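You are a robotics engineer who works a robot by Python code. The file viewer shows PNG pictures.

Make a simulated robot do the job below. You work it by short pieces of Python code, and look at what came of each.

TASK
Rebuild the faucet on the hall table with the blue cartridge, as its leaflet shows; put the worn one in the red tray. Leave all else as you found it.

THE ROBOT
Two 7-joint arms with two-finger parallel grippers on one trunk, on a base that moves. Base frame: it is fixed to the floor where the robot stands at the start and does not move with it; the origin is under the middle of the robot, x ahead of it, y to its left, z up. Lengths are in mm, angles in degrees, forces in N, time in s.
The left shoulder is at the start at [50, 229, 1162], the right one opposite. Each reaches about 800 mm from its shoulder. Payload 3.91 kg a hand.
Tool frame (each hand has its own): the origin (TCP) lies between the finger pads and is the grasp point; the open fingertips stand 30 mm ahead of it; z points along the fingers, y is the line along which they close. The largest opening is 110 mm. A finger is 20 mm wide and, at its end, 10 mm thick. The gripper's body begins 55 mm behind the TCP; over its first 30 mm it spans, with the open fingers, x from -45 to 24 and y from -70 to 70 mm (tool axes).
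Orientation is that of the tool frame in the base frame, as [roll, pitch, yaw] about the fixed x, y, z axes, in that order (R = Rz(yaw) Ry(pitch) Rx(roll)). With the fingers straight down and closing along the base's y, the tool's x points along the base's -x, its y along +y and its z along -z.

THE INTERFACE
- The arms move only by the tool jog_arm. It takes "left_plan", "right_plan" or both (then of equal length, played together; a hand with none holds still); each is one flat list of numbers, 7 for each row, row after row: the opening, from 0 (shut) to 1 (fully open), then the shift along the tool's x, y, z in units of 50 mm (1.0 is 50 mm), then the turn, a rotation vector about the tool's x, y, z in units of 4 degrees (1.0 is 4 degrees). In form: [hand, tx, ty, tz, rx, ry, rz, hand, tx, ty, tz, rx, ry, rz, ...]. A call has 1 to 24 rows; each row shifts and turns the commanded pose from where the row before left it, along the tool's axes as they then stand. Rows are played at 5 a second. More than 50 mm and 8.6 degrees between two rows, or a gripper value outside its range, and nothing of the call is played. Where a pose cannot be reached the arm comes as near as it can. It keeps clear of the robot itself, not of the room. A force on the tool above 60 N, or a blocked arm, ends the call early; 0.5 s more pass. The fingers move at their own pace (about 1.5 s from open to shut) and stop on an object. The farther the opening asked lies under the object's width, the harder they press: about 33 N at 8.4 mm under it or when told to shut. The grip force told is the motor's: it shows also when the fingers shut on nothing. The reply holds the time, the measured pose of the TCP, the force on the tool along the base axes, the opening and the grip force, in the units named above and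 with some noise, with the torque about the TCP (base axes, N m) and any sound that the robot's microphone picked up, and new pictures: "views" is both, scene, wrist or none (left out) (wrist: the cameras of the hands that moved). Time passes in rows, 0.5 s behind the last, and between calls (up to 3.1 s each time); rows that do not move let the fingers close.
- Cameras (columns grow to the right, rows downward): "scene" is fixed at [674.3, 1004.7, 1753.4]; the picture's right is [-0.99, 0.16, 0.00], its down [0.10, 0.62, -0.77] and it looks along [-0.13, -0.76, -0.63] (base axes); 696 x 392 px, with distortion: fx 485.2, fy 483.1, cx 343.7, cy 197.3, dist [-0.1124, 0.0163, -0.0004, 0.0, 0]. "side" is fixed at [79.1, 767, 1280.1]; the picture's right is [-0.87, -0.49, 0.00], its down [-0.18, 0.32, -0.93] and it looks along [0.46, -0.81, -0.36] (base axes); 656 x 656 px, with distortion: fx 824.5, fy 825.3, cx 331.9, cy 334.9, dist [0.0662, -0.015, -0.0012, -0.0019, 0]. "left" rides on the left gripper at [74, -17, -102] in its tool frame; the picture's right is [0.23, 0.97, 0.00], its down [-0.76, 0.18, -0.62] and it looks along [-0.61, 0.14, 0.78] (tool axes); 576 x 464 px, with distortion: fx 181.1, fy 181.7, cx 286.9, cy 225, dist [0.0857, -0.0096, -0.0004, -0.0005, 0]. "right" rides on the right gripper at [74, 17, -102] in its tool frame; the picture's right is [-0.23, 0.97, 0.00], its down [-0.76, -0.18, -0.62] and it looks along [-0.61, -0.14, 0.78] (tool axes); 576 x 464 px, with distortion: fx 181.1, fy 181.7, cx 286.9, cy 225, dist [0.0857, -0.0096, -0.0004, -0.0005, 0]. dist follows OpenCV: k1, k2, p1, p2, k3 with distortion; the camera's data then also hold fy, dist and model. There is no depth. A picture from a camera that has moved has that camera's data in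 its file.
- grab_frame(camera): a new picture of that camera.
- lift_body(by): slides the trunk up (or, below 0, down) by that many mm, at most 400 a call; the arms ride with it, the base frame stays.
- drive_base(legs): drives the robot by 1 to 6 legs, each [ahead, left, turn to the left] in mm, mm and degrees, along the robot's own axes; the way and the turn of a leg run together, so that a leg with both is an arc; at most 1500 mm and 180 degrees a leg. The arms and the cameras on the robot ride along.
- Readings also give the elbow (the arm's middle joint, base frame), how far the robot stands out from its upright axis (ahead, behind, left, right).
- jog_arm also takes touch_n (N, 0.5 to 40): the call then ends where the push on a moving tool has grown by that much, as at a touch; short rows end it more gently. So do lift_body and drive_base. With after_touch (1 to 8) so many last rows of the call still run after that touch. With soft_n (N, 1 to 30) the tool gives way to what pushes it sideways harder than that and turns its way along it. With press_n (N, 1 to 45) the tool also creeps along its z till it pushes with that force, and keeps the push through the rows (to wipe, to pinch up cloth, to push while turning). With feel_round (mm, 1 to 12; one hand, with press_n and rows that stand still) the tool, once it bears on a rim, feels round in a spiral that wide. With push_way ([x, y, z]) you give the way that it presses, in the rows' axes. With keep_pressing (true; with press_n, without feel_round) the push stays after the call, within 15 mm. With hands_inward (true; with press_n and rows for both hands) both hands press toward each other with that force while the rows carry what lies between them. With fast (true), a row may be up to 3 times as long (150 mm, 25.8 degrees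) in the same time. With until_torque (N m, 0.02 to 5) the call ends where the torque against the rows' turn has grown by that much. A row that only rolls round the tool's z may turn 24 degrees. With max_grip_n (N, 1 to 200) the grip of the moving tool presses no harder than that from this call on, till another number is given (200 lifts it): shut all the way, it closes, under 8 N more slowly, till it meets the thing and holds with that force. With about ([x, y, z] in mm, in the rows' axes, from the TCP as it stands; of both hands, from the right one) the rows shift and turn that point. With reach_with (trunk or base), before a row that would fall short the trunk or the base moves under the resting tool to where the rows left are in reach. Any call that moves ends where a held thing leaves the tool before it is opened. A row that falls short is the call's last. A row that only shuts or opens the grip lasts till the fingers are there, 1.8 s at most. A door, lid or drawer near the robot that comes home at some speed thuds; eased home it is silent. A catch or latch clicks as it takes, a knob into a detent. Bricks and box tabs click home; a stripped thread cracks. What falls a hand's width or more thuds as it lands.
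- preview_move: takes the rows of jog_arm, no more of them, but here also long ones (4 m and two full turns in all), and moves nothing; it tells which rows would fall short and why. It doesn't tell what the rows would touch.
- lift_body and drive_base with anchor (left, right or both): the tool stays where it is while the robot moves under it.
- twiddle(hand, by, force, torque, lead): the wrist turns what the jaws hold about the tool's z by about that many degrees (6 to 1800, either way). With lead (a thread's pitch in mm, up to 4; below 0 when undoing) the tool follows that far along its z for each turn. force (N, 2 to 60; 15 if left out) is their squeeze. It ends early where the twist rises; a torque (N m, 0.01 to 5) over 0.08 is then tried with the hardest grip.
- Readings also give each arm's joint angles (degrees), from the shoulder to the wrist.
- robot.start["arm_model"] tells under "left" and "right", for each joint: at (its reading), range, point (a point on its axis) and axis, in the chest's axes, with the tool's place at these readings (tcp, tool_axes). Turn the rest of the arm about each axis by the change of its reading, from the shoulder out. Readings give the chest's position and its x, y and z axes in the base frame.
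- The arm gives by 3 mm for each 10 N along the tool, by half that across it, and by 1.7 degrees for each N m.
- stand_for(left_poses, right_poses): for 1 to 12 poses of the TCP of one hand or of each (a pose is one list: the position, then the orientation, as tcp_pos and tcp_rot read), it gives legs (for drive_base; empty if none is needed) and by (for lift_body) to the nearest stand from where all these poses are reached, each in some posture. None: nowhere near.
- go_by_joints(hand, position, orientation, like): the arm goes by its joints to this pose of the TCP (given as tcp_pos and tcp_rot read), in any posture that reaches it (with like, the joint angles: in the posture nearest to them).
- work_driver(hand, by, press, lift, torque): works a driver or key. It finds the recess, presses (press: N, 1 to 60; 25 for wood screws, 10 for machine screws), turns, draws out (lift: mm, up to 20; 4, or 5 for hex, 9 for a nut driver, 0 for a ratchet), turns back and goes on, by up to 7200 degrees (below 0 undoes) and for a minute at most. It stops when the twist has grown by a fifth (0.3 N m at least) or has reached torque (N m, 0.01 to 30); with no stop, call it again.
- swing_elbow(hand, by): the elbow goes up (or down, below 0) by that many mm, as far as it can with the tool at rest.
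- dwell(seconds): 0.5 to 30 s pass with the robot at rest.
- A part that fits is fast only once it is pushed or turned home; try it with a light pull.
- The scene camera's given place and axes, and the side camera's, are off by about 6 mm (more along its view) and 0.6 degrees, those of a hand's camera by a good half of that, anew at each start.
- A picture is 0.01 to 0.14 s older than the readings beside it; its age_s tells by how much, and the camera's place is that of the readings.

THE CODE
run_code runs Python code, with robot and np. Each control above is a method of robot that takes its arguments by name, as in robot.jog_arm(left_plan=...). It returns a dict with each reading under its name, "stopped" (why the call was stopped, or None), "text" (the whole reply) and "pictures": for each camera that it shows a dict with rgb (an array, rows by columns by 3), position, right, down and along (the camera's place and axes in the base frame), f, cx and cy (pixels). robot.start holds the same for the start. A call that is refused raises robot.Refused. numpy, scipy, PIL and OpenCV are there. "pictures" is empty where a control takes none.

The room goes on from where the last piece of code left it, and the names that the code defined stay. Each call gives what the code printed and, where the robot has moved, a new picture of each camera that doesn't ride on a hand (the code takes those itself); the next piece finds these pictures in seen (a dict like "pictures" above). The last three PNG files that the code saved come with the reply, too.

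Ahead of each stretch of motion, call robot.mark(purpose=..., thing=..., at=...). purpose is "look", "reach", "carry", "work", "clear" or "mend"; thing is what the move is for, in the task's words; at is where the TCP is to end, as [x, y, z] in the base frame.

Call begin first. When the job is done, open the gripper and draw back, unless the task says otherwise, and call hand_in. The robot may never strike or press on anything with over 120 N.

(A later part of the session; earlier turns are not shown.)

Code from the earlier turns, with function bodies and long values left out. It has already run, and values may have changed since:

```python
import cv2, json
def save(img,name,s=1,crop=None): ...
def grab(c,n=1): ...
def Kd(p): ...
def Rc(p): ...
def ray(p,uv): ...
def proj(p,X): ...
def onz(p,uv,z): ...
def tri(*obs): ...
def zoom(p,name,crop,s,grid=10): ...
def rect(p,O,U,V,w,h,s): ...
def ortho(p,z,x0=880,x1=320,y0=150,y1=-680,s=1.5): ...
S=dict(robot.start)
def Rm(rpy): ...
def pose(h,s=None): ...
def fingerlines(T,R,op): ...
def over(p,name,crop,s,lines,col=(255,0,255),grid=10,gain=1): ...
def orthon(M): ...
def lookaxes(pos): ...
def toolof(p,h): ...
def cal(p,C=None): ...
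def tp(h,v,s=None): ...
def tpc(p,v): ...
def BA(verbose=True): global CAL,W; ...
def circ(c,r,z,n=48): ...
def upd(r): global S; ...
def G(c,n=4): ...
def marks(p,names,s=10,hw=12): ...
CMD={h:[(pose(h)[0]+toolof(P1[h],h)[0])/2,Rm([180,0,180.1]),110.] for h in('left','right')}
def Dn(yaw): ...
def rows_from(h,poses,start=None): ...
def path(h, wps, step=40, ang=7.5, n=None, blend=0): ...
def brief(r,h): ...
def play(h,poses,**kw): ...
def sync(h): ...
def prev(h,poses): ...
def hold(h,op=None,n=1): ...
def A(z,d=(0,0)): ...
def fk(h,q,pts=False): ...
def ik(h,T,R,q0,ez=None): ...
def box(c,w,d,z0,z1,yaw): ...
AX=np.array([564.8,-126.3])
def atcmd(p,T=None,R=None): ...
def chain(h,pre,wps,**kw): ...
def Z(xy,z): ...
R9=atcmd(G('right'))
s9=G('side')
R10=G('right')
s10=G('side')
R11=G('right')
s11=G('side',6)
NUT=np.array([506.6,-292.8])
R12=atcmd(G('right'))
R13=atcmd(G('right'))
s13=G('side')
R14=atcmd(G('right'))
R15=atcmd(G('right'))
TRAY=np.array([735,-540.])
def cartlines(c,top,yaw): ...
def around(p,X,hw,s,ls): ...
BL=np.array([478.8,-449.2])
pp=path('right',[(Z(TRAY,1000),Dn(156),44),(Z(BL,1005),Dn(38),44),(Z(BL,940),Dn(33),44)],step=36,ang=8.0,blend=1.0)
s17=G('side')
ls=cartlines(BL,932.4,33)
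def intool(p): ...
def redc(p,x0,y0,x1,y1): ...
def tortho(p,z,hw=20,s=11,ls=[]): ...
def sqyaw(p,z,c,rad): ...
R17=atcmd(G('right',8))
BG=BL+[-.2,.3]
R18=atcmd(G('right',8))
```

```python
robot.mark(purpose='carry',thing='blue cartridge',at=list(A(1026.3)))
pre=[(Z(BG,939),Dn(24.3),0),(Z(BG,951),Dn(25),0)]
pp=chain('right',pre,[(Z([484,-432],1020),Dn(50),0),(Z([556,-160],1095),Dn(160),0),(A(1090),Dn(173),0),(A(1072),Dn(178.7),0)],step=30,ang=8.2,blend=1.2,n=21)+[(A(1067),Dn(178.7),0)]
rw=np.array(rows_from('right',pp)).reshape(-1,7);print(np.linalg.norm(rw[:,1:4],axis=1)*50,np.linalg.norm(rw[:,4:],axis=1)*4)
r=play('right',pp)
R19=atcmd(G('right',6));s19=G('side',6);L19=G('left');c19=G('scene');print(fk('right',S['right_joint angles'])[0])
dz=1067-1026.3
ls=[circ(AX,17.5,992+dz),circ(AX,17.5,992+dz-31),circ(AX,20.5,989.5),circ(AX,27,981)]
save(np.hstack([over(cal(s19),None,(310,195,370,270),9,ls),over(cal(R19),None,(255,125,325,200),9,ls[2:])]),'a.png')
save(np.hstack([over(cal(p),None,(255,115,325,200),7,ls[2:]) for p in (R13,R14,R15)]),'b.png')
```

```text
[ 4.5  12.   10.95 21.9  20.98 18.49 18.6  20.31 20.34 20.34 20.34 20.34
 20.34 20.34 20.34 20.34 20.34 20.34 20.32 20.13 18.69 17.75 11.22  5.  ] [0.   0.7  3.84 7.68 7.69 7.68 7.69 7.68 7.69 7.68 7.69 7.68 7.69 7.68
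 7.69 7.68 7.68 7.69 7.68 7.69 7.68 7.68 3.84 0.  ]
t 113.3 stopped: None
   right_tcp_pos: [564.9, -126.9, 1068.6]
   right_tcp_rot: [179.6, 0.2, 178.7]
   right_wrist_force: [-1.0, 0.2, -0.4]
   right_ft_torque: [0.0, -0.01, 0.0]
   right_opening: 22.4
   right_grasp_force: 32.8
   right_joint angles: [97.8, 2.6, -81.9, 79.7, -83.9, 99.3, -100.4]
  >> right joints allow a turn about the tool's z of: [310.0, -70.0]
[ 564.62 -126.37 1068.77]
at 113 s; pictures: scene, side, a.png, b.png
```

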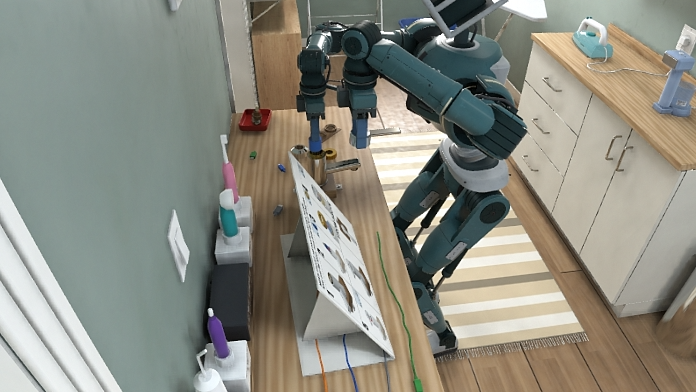

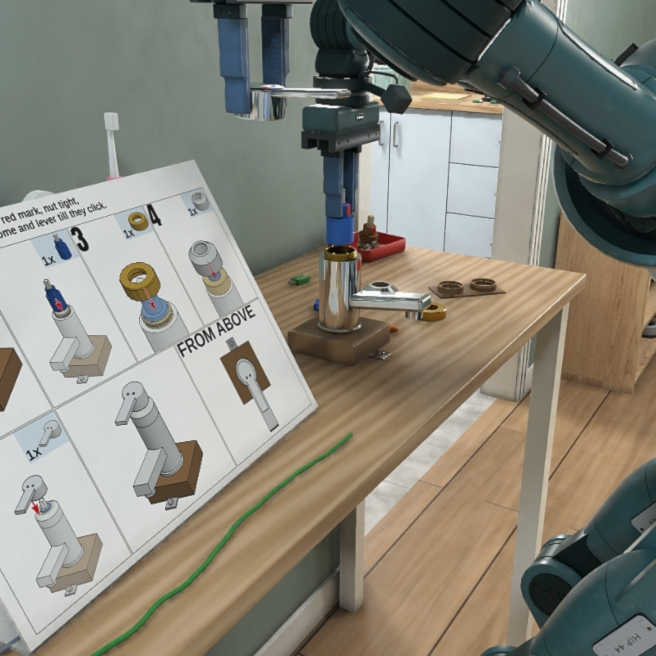

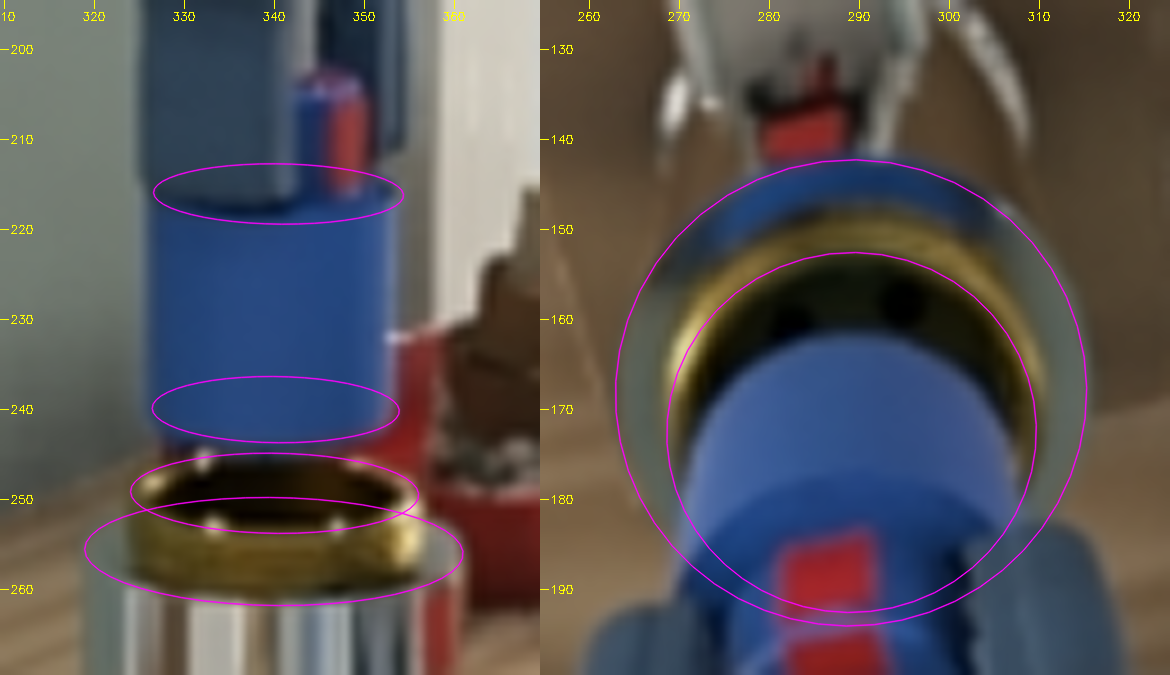

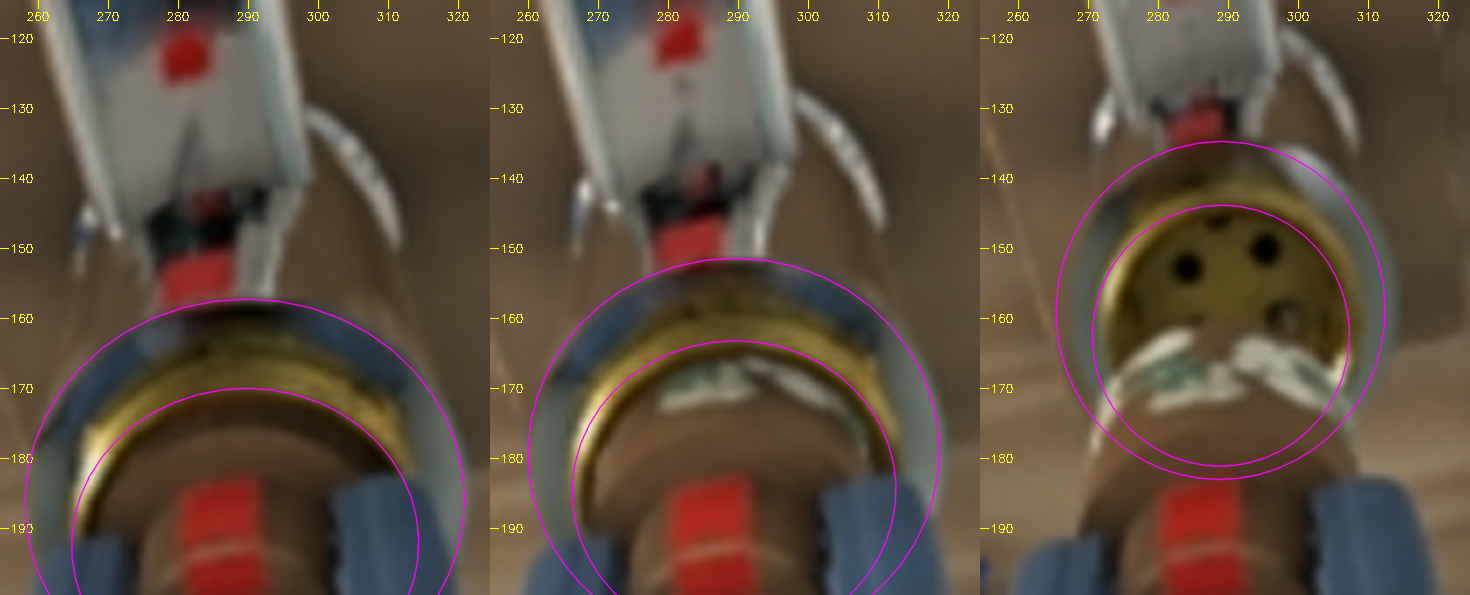

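```python
d=(-.9,.4)
robot.mark(purpose='carry',thing='blue cartridge',at=list(A(1026,d)))
zs=[1064,1061,1058.5,1056,1053,1049,1045,1041,1037,1034,1032,1030,1028,1026.5,1025,1023.5,1022]
r=play('right',[(A(z,d),Dn(178.7),0) for z in zs],touch_n=6)
R20=atcmd(G('right',4));s20=G('side',4);print(fk('right',S['right_joint angles'])[0])
save(np.vstack([np.hstack([zoom(s,None,(310,205,370,275),7),zoom(p,None,(250,155,330,225),7)]) for s,p in((s13,R13),(s20,R20))]),'a.png')
```

```text
t 117.1 stopped: stopped in row 17 (right hand): the force on the tool changed by as much as was asked; the commanded pose now lies on the row's line, as far along as the tool got
   right_tcp_pos: [564.5, -124.7, 1028.5]
   right_tcp_rot: [179.7, 0.0, 178.7]
   right_wrist_force: [-2.4, 1.3, 0.9]
   right_ft_torque: [0.01, 0.13, -0.03]
   right_opening: 22.4
   right_grasp_force: 33.2
   right_joint angles: [94.1, 3.1, -84.6, 81.6, -86.7, 95.8, -99.7]
  >> right joints allow a turn about the tool's z of: [270.0, -70.0]
  >> stopped in row 17 (right hand): the force on the tool changed by as much as was asked; the commanded pose now lies on the row's line, as far along as the tool got
[ 563.53 -125.2  1028.75]
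at 117 s; pictures: scene, side, a.png
```

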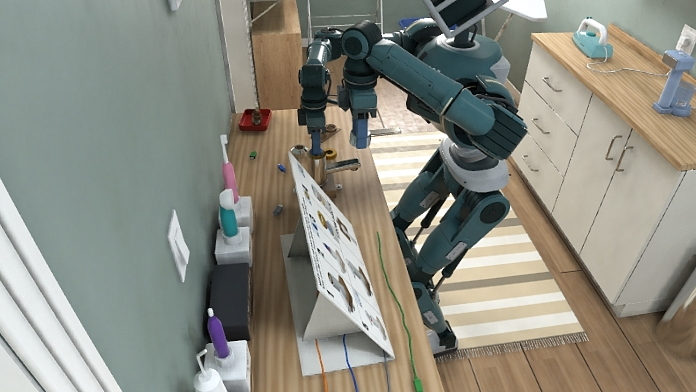

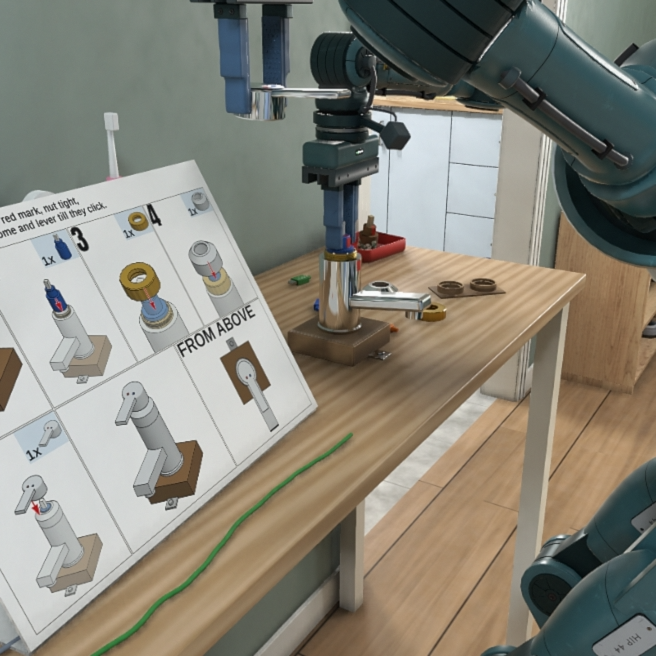

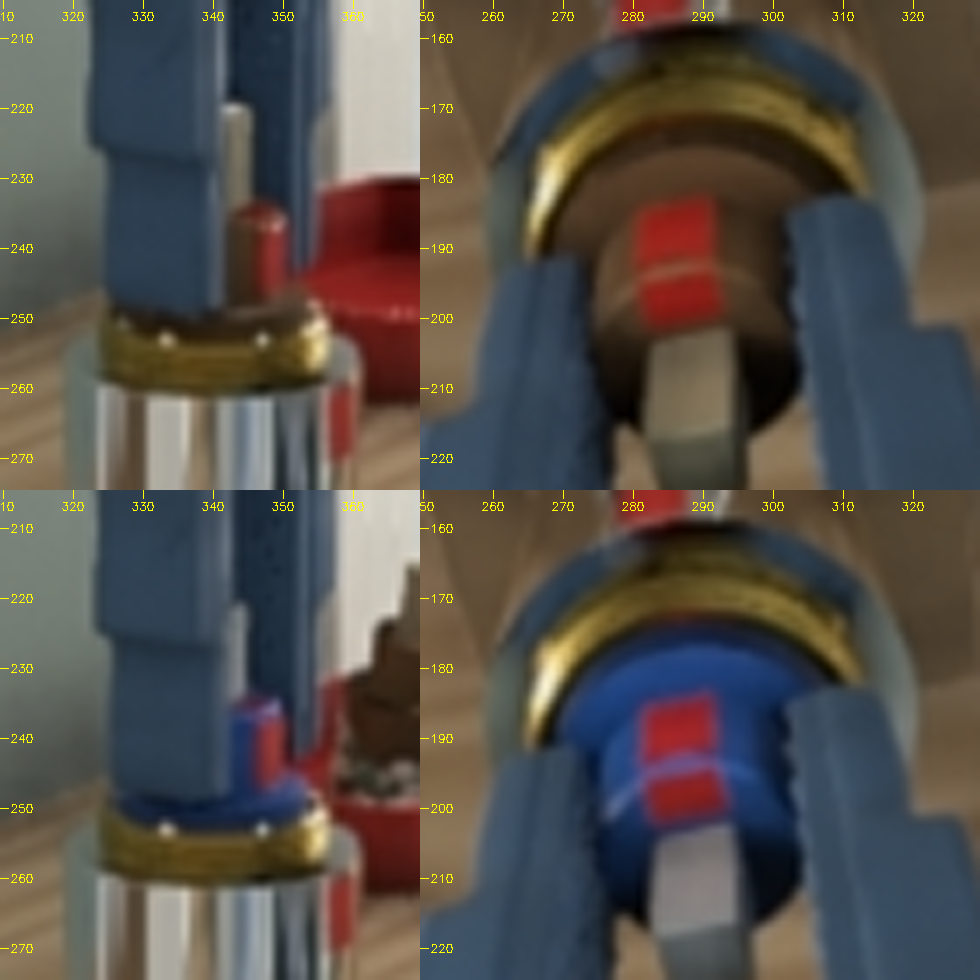

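```python
CMD['right']=[A(1027.8,d),Dn(178.7),0]
robot.mark(purpose='clear',thing='blue cartridge',at=list(A(1027.8,d)))
r=play('right',hold('right',42))
R21=G('right')
robot.mark(purpose='reach',thing='faucet nut',at=list(Z(NUT,889.5)))
r=play('right',path('right',[(A(1095),None,50),(Z([535,-215],1078),Dn(178),62),(Z(NUT,965),None,64),(Z(NUT,893),None,64)],step=38,blend=.8))
R22=atcmd(G('right',4));s22=G('side',6);print(fk('right',S['right_joint angles'])[0])
save(np.vstack([np.hstack([zoom(s,None,(310,205,370,275),7),zoom(p,None,(245,162,335,232),7)]) for s,p in((s11,R11),(s22,R22))]),'a.png')
save(np.hstack([tortho(R11,-20,32,8,[circ((0,0),23.7,0),circ((0,0),12.3,0)]),tortho(R22,-22.5,32,8,[circ((0,0),23.7,0),circ((0,0),12.3,0)]),tortho(R21,-19.5,32,8)]),'b.png')
```

```text
t 117.9 stopped: None
   right_tcp_pos: [564.0, -125.3, 1027.6]
   right_tcp_rot: [179.7, 0.0, 178.7]
   right_wrist_force: [0.0, 0.4, 0.9]
   right_mean force: [-0.79, 0.28, 0.2]
   right_ft_torque: [-0.06, 0.0, 0.0]
   right_opening: 41.1
   right_grasp_force: 0.1
   right_joint angles: [94.1, 3.2, -84.6, 81.6, -86.7, 95.8, -99.8]
  >> right joints allow a turn about the tool's z of: [270.0, -70.0]
t 120.6 stopped: None
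   right_tcp_pos: [505.6, -293.3, 889.7]
   right_tcp_rot: [179.7, 0.3, 177.9]
   right_wrist_force: [0.3, -0.9, -0.7]
   right_ft_torque: [-0.01, -0.02, 0.0]
   right_opening: 64.4
   right_grasp_force: 0.1
   right_joint angles: [79.5, 35.9, -93.8, 115.3, -102.3, 84.3, -97.6]
  >> right joints allow a turn about the tool's z of: [280.0, -70.0]
[ 505.91 -291.88  890.41]
at 121 s; pictures: scene, side, a.png, b.png
```

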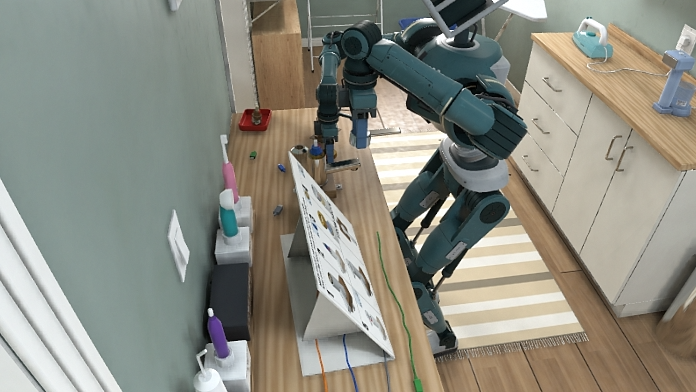

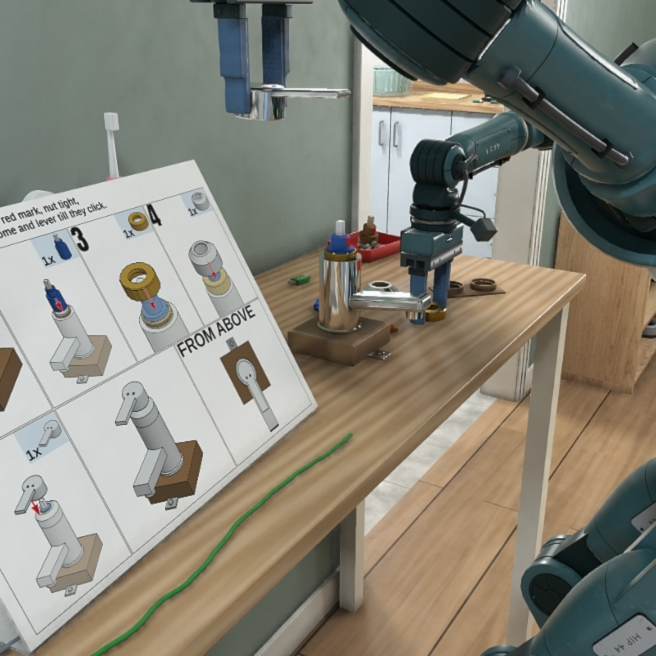

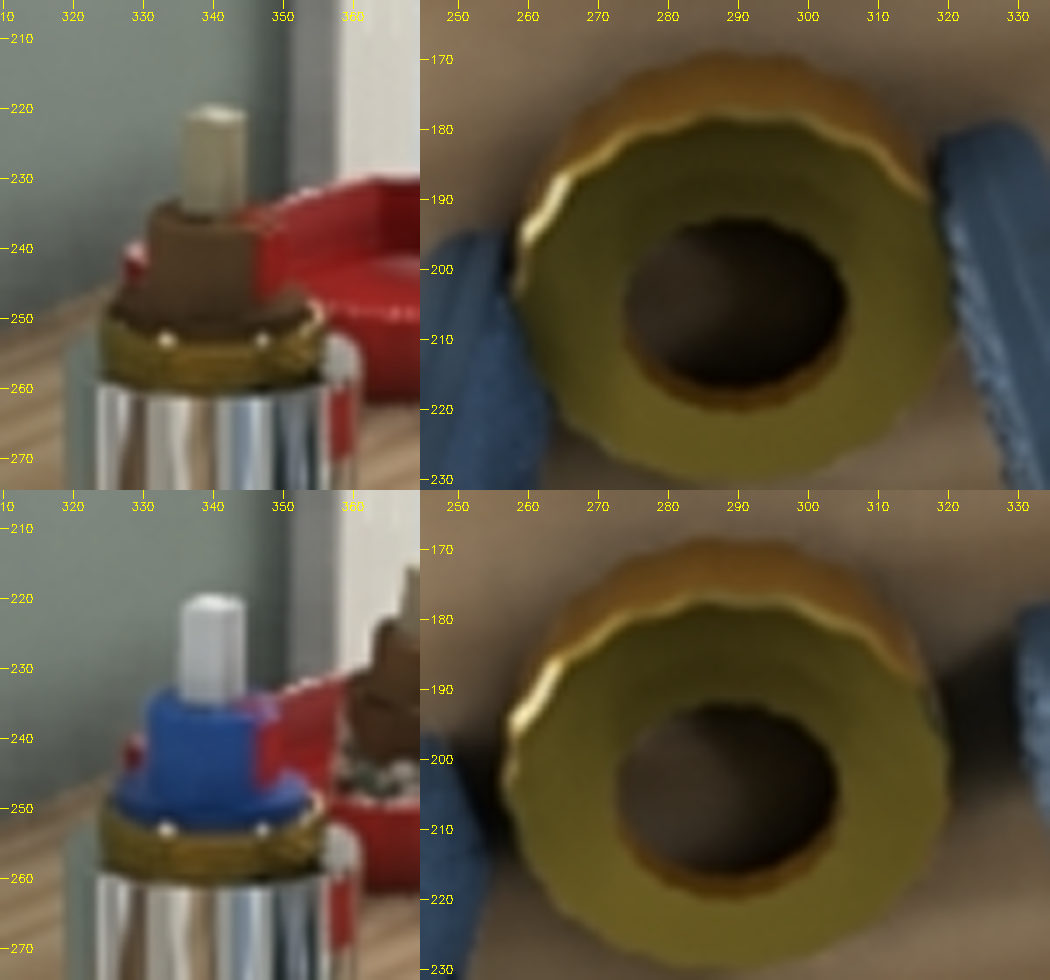

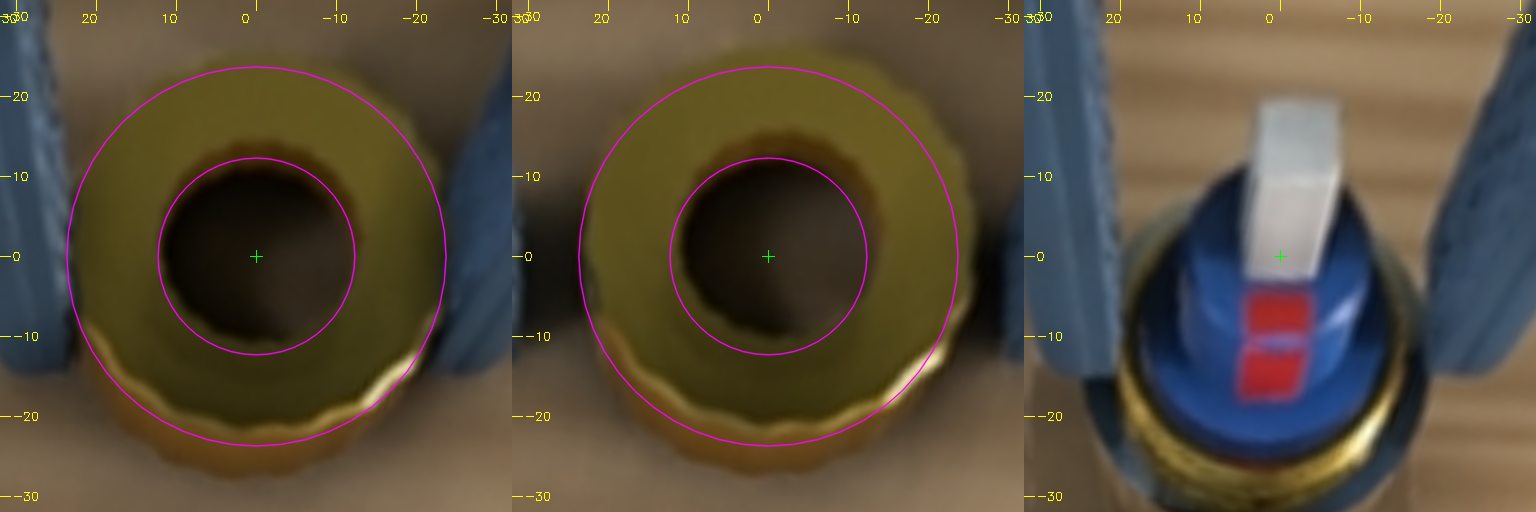

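```python
CMD['right'][0]=Z(NUT+[0,1.0],891.0)
robot.mark(purpose='reach',thing='faucet nut',at=list(Z(NUT,891)))
r=play('right',[(Z(NUT,891),Dn(178),56)]+[(Z(NUT,891),Dn(178),0)]*2)
R23=atcmd(G('right',4))
if 44<S['right_opening']<50:
    robot.mark(purpose='carry',thing='faucet nut',at=list(A(1024)))
    pre=[(Z(NUT,897),Dn(178),0)]
    r=play('right',chain('right',pre,[(Z(NUT,970),Dn(185),0),(Z([535,-220],1085),Dn(210),0),(A(1092),Dn(228),0),(A(1066),None,0)],step=36,blend=.7)+[(A(1064),Dn(228),0)])
R24=atcmd(G('right',6));s24=G('side',6);print(fk('right',S['right_joint angles'])[0])
ls=[circ(AX,23.7,1064-19.5),circ(AX,23.7,1064-34.5),circ(AX,12.3,1064-19.5)]
l2=[circ(AX,20.5,989.5),circ(AX,27,981)]+box(AX,9,9,1008,1026.5,178)
save(np.hstack([over(cal(s24),None,(310,190,370,270),9,ls+l2),over(cal(R24),None,(250,135,330,235),7.2,ls[::2]+l2)]),'a.png')
```

```text
t 122.1 stopped: None
   right_tcp_pos: [505.6, -293.3, 890.9]
   right_tcp_rot: [179.7, 0.4, 178.1]
   right_wrist_force: [-1.1, 0.2, -0.7]
   right_mean force: [0.23, -0.12, -0.27]
   right_ft_torque: [0.04, 0.01, 0.01]
   right_opening: 47.4
   right_grasp_force: 32.8
   right_joint angles: [79.5, 36.1, -93.7, 115.5, -102.2, 84.4, -97.7]
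  >> right joints allow a turn about the tool's z of: [280.0, -70.0]
t 125.0 stopped: None
   right_tcp_pos: [564.5, -127.5, 1065.7]
   right_tcp_rot: [179.9, 0.2, -132.0]
   right_wrist_force: [-0.5, 0.4, -0.3]
   right_ft_torque: [0.03, 0.0, -0.02]
   right_opening: 47.4
   right_grasp_force: 32.6
   right_joint angles: [97.8, 2.6, -82.3, 79.7, -83.6, 99.1, -149.7]
  >> right joints allow a turn about the tool's z of: [360.0, -20.0]
[ 564.03 -126.51 1066.64]
at 125 s; pictures: scene, side, a.png
```

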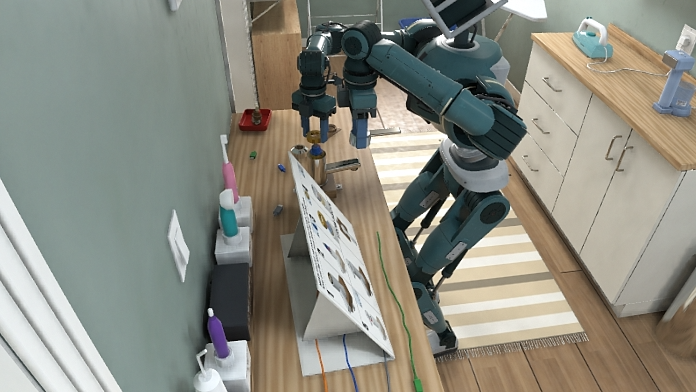

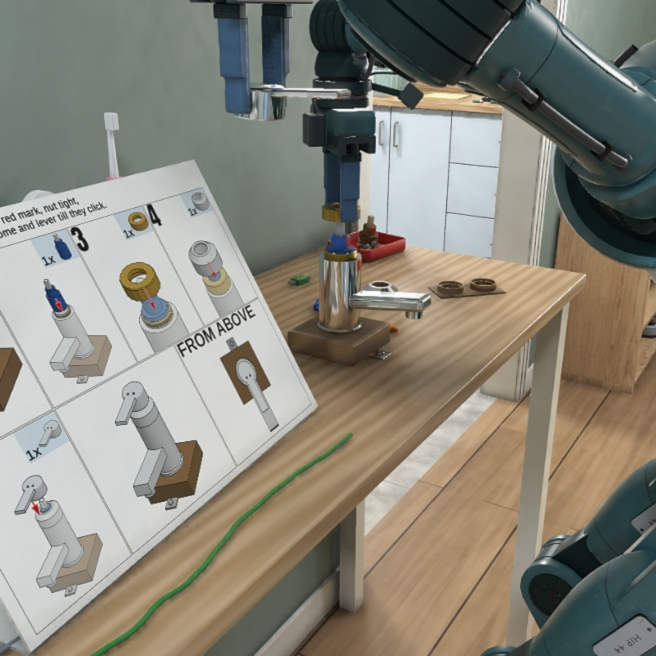

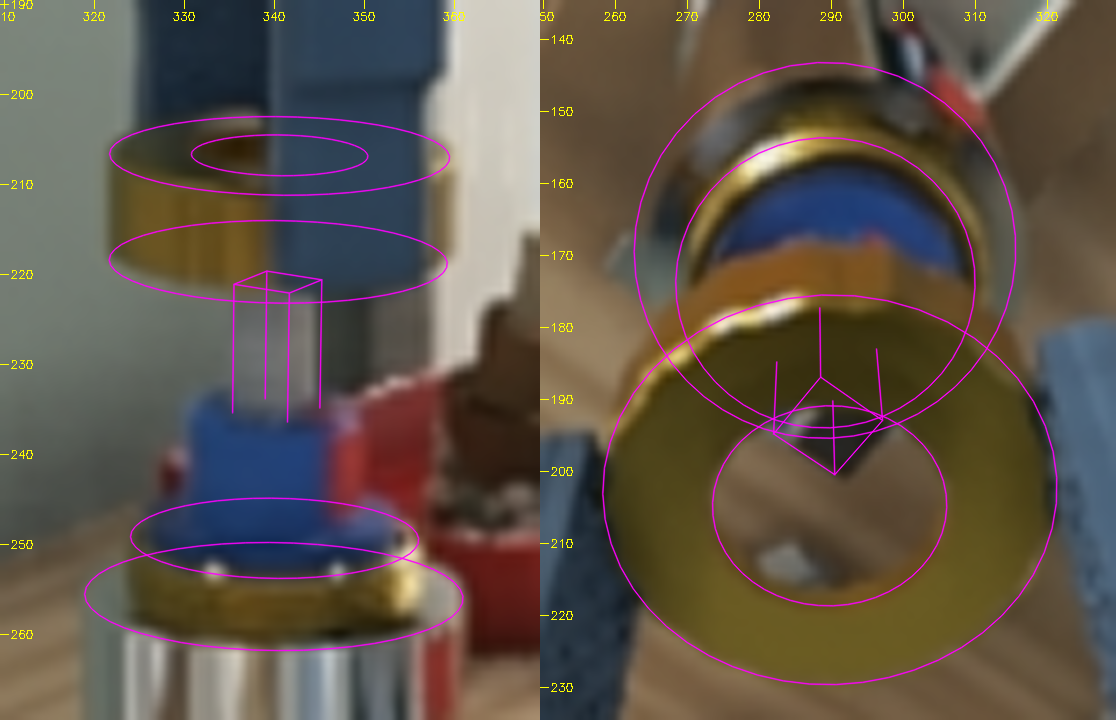

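```python
d=(-.5,.6)
robot.mark(purpose='carry',thing='faucet nut',at=list(A(1023,d)))
zs=[1060,1055,1050,1045,1040,1036,1033,1031,1029,1027,1025,1023.5,1022,1020.5,1019,1017.5,1016]
r=play('right',[(A(z,d),Dn(228),0) for z in zs],touch_n=5)
R25=atcmd(G('right',4));s25=G('side',4);print(fk('right',S['right_joint angles'])[0])
save(np.vstack([np.hstack([zoom(s,None,(310,205,370,275),7),zoom(p,None,(250,160,330,230),7)]) for s,p in((s10,R10),(s25,R25))]),'a.png')
```

```text
t 128.9 stopped: stopped in row 17 (right hand): the force on the tool changed by as much as was asked; the commanded pose now lies on the row's line, as far along as the tool got
   right_tcp_pos: [563.7, -126.3, 1022.8]
   right_tcp_rot: [179.6, 0.1, -132.1]
   right_wrist_force: [-1.3, 2.5, 0.6]
   right_ft_torque: [-0.01, 0.02, 0.01]
   right_opening: 47.4
   right_grasp_force: 32.8
   right_joint angles: [93.8, 3.2, -85.0, 81.6, -86.6, 95.4, -149.1]
  >> right joints allow a turn about the tool's z of: [320.0, -20.0]
  >> stopped in row 17 (right hand): the force on the tool changed by as much as was asked; the commanded pose now lies on the row's line, as far along as the tool got
[ 563.35 -125.59 1024.59]
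at 129 s; pictures: scene, side, a.png
```

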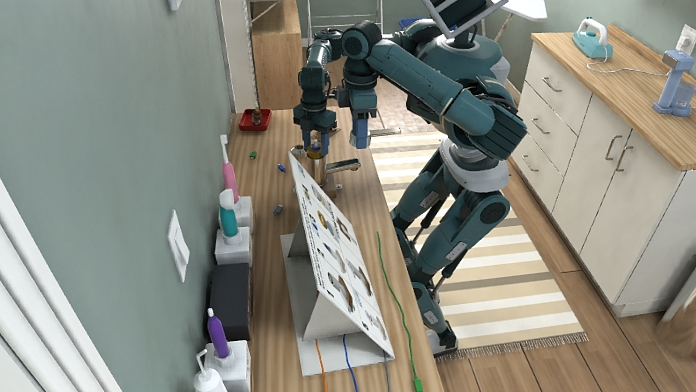

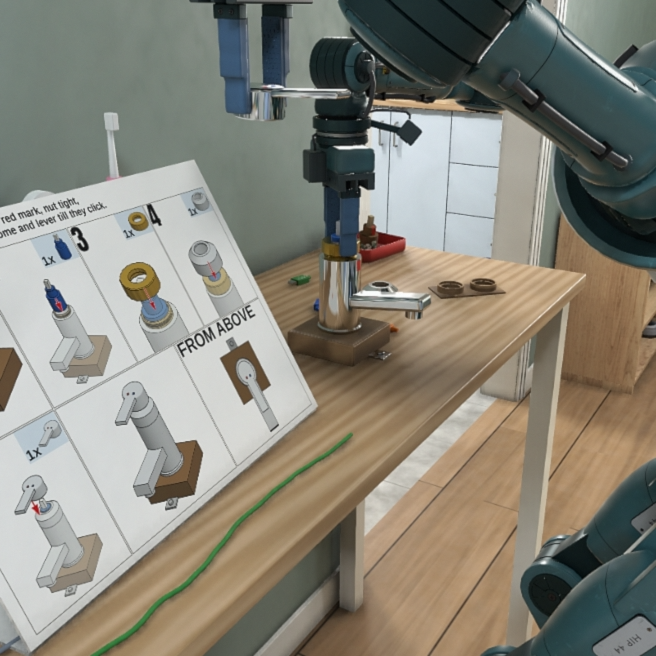

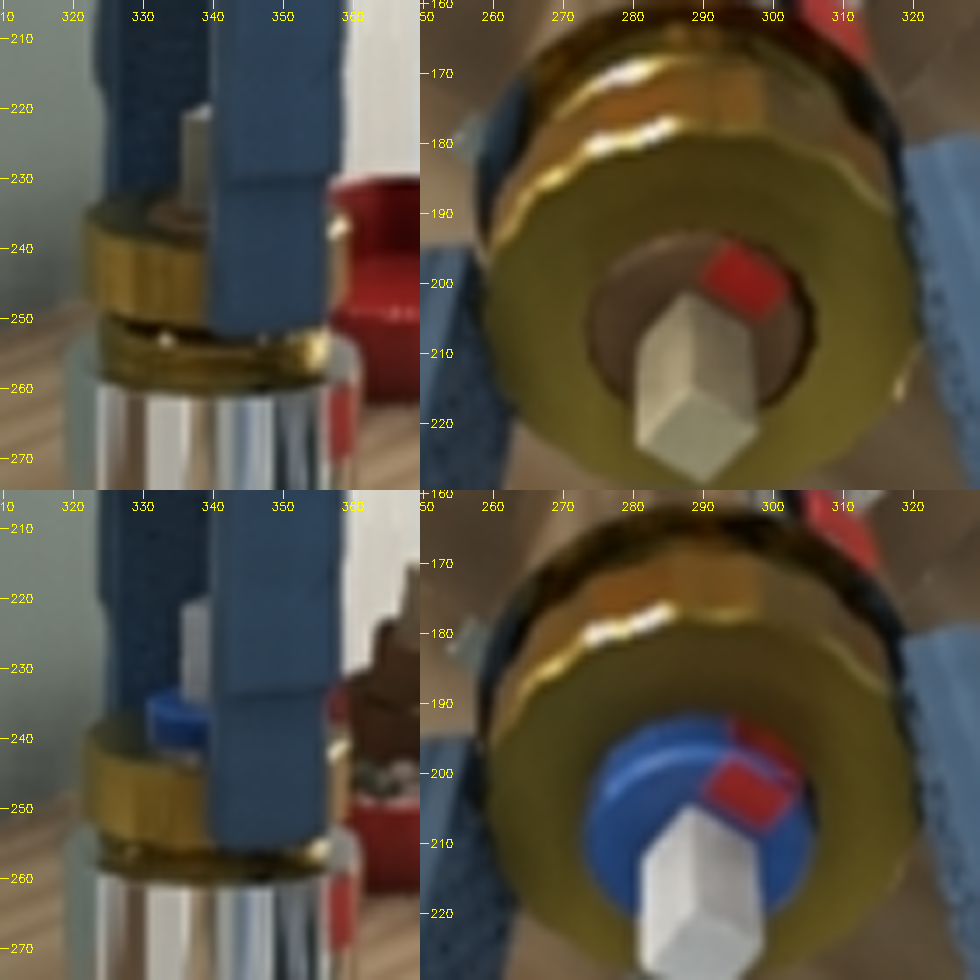

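```python
robot.mark(purpose='work',thing='faucet nut',at=list(A(1018.5,d)))
r=upd(robot.twiddle(hand='right',by=1440,force=20,torque=0.9,lead=1.6));brief(r,'right')
print(fk('right',S['right_joint angles'])[0])
R26=G('right');s26=G('side');print(toolof(R26,'right')[0])
save(np.vstack([np.hstack([zoom(s,None,(305,205,375,275),7),zoom(p,None,(250,160,330,230),7)]) for s,p in((s9,R9),(s26,R26))]),'a.png')
```

```text
t 188.4 stopped: None
   right_tcp_pos: [564.6, -125.0, 1016.4]
   right_tcp_rot: [-180.0, -0.6, 39.7]
   right_wrist_force: [-0.2, 0.0, -0.4]
   right_mean force: [0.09, -0.19, 0.46]
   right_ft_torque: [0.01, 0.0, 0.04]
   right_opening: 72.2
   right_grasp_force: 0.1
   right_joint angles: [94.9, 3.4, -87.5, 82.4, -86.0, 92.9, 39.6]
  >> fingers rolled: 1269.0
  >> strokes: 11
[ 563.37 -124.89 1018.2 ]
[ 562.94 -126.47 1015.78]
at 188 s; pictures: scene, side, a.png
```

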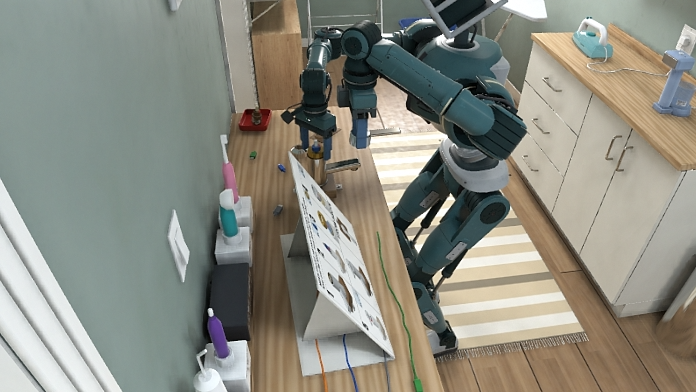

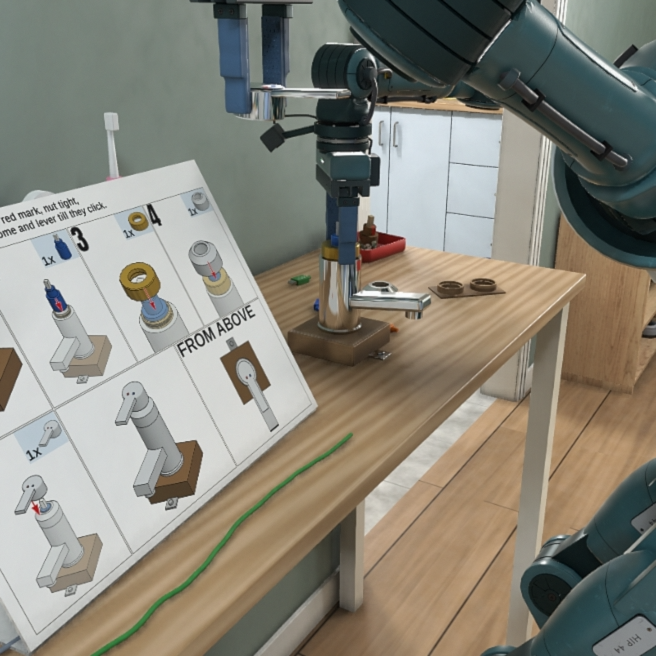

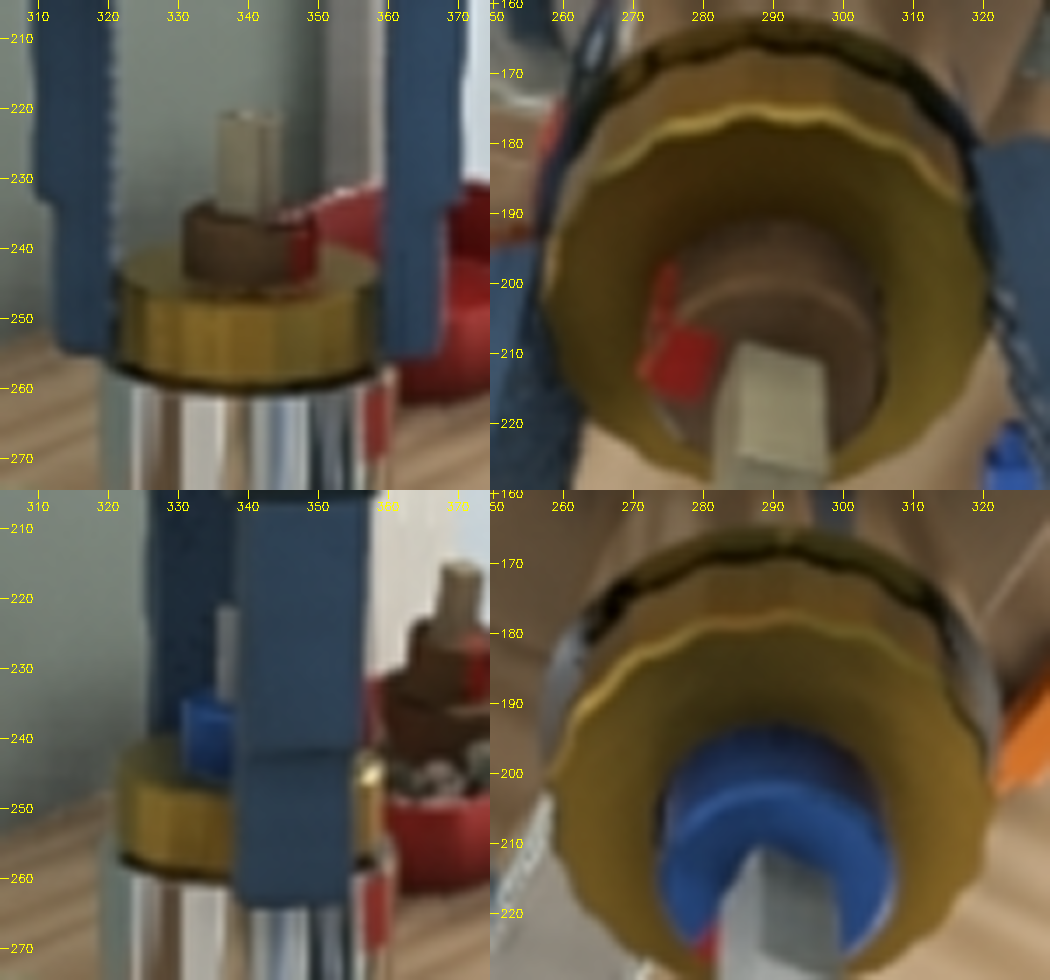

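```python
robot.mark(purpose='work',thing='faucet nut',at=list(A(1016,d)))
r=upd(robot.twiddle(hand='right',by=360,force=20,torque=0.9,lead=1.5));brief(r,'right')
print(fk('right',S['right_joint angles'])[0])
R27=G('right');s27=G('side');print(toolof(R27,'right')[0])
save(np.vstack([np.hstack([zoom(s,None,(305,205,375,275),7),zoom(p,None,(250,160,330,230),7)]) for s,p in((s26,R26),(s27,R27))]),'a.png')
```

```text
t 218.0 stopped: the grip shut on nothing
   right_tcp_pos: [562.6, -126.2, 1014.5]
   right_tcp_rot: [179.5, -0.6, 110.9]
   right_wrist_force: [0.1, -0.1, -0.7]
   right_mean force: [-0.15, -0.11, 0.04]
   right_ft_torque: [-0.04, 0.06, 0.02]
   right_opening: 51.1
   right_grasp_force: 18.2
   right_joint angles: [93.7, 3.7, -86.3, 83.0, -87.0, 93.5, -31.4]
  >> fingers rolled: 290.0
  >> strokes: 5
  >> stopped: the grip shut on nothing
[ 561.58 -125.16 1016.65]
[ 561.27 -126.92 1014.94]
at 219 s; pictures: scene, side, a.png
```

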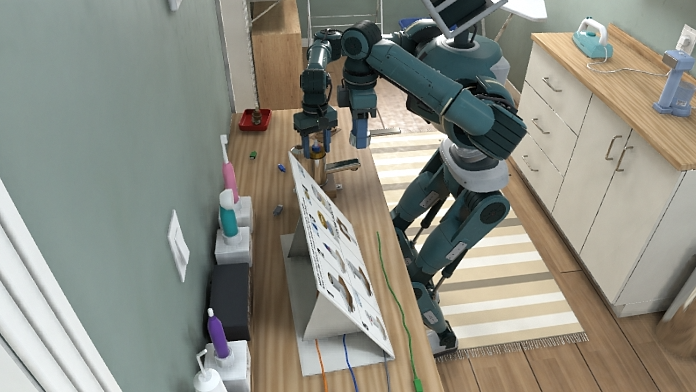

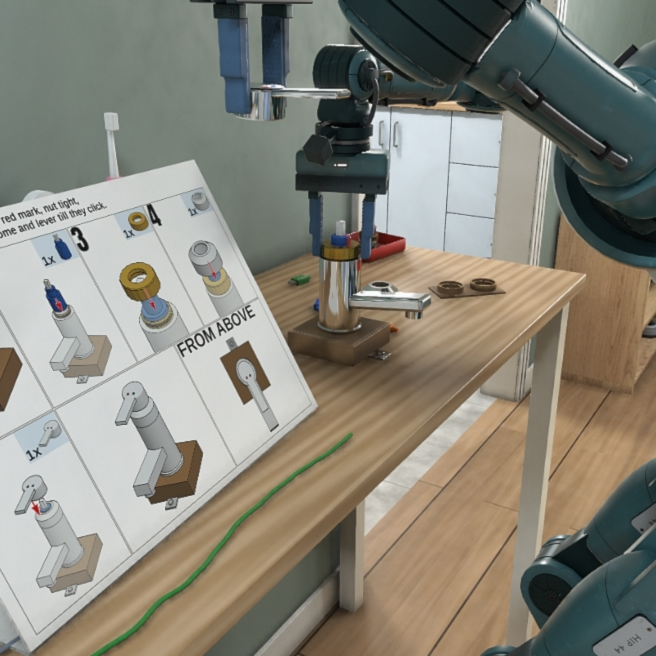

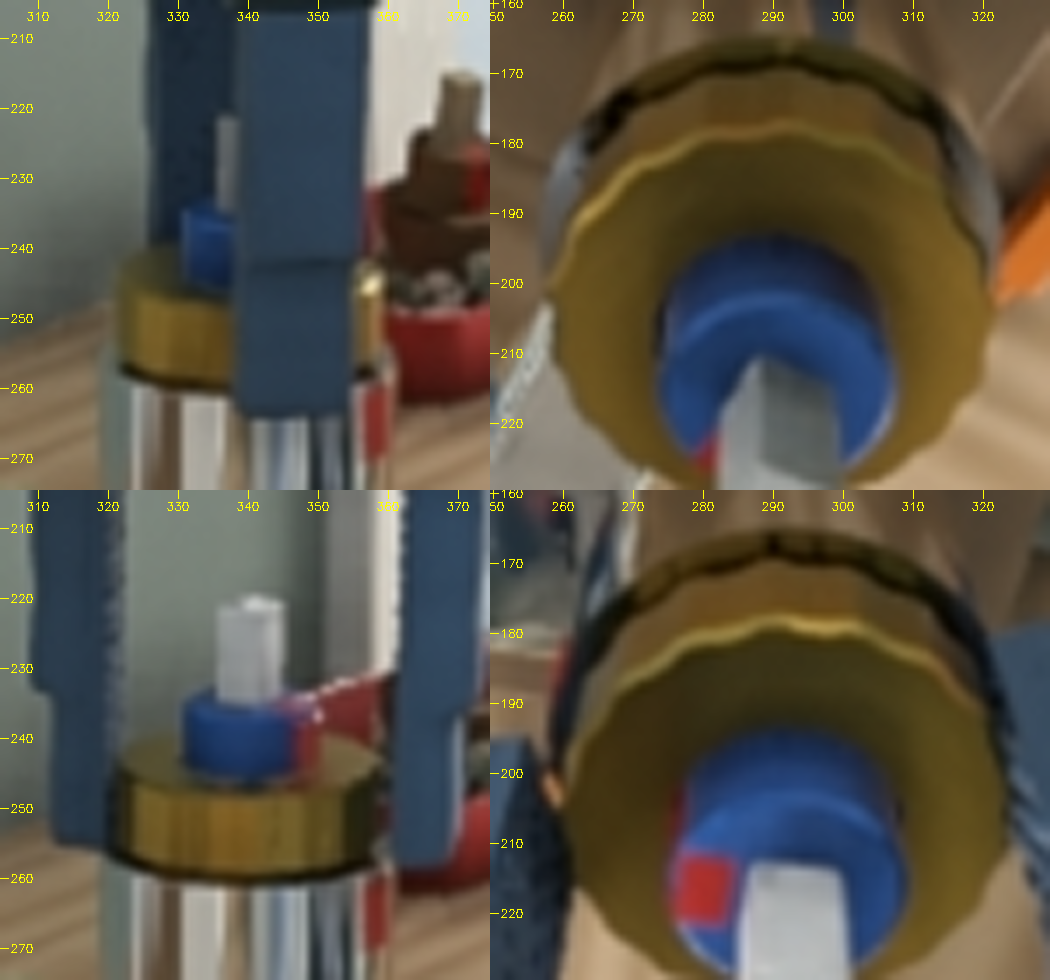

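```python
CMD['right']=[np.array([562.0,-126.1,1015.2]),Rm([179.5,-0.6,110.9]),51]
robot.mark(purpose='mend',thing='faucet nut',at=list(A(1018)))
d=(-.3,0)
r=play('right',hold('right',58)+[(A(1018,d),Dn(111),58)]*2+[(A(1018,d),Dn(111),0)]*3,max_grip_n=200)
print(fk('right',S['right_joint angles'])[0])
R28=G('right');s28=G('side')
save(np.hstack([zoom(s28,None,(305,205,375,275),7),zoom(R28,None,(250,160,330,230),7)]),'a.png')
```

```text
t 220.8 stopped: None
   right_tcp_pos: [563.9, -127.2, 1018.8]
   right_tcp_rot: [-179.7, -0.1, 111.1]
   right_wrist_force: [-2.2, -0.5, -0.6]
   right_mean force: [-1.21, -0.25, -0.18]
   right_ft_torque: [-0.06, 0.33, 0.03]
   right_opening: 47.5
   right_grasp_force: 32.5
   right_joint angles: [94.1, 3.2, -86.2, 81.5, -86.3, 94.6, -32.3]
  >> right joints allow a turn about the tool's z of: [200.0, -140.0]
[ 564.35 -126.42 1020.11]
at 221 s; pictures: scene, side, a.png
```

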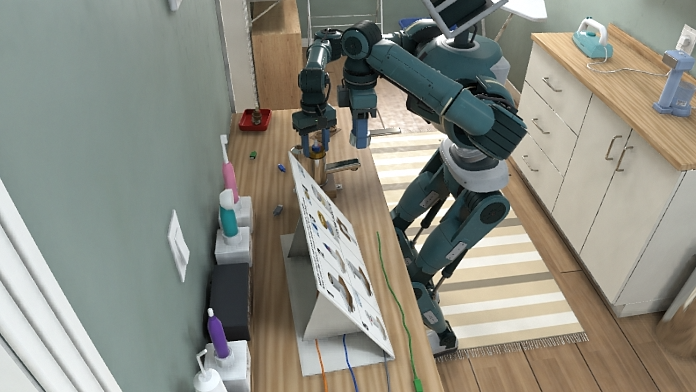

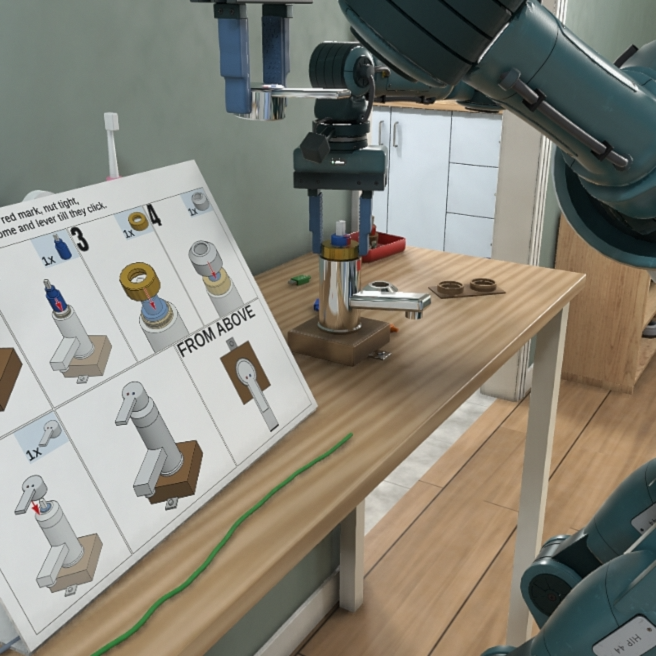

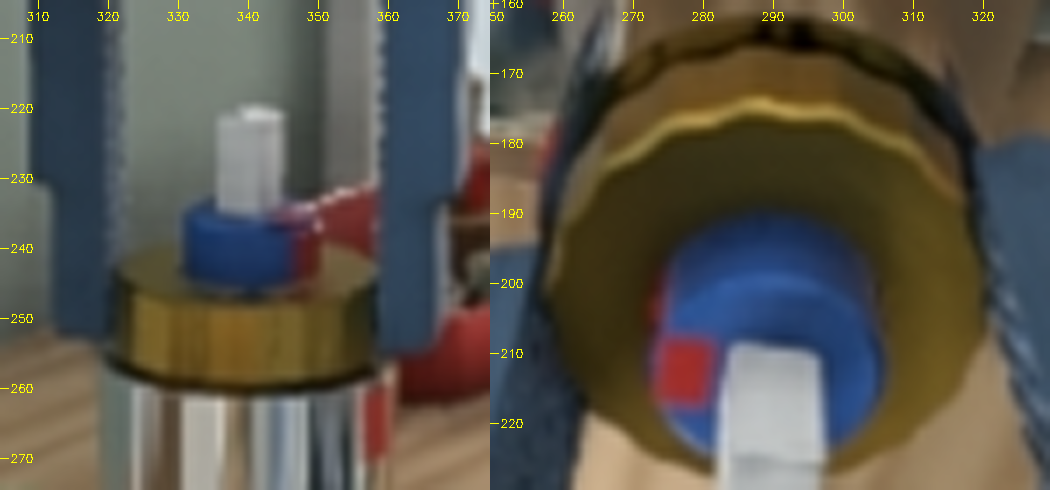

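```python
robot.mark(purpose='work',thing='faucet nut',at=list(A(1018,d)))
r=play('right',[(A(1018,d),Dn(111-3*i),0) for i in range(1,9)],until_torque=0.9)
R29=G('right');s29=G('side')
save(np.vstack([np.hstack([zoom(s,None,(305,205,375,275),7),zoom(p,None,(250,160,330,230),7)]) for s,p in((s28,R28),(s29,R29))]),'a.png')
```

```text
t 223.6 stopped: None
   right_tcp_pos: [563.4, -126.9, 1018.6]
   right_tcp_rot: [-179.7, 0.1, 87.3]
   right_wrist_force: [-3.5, -1.0, -0.7]
   right_ft_torque: [0.02, -0.02, 0.31]
   right_opening: 47.6
   right_grasp_force: 32.7
   right_joint angles: [94.4, 3.1, -86.7, 81.5, -85.9, 94.3, -8.4]
  >> right joints allow a turn about the tool's z of: [180.0, -160.0]
at 224 s; pictures: scene, side, a.png
```

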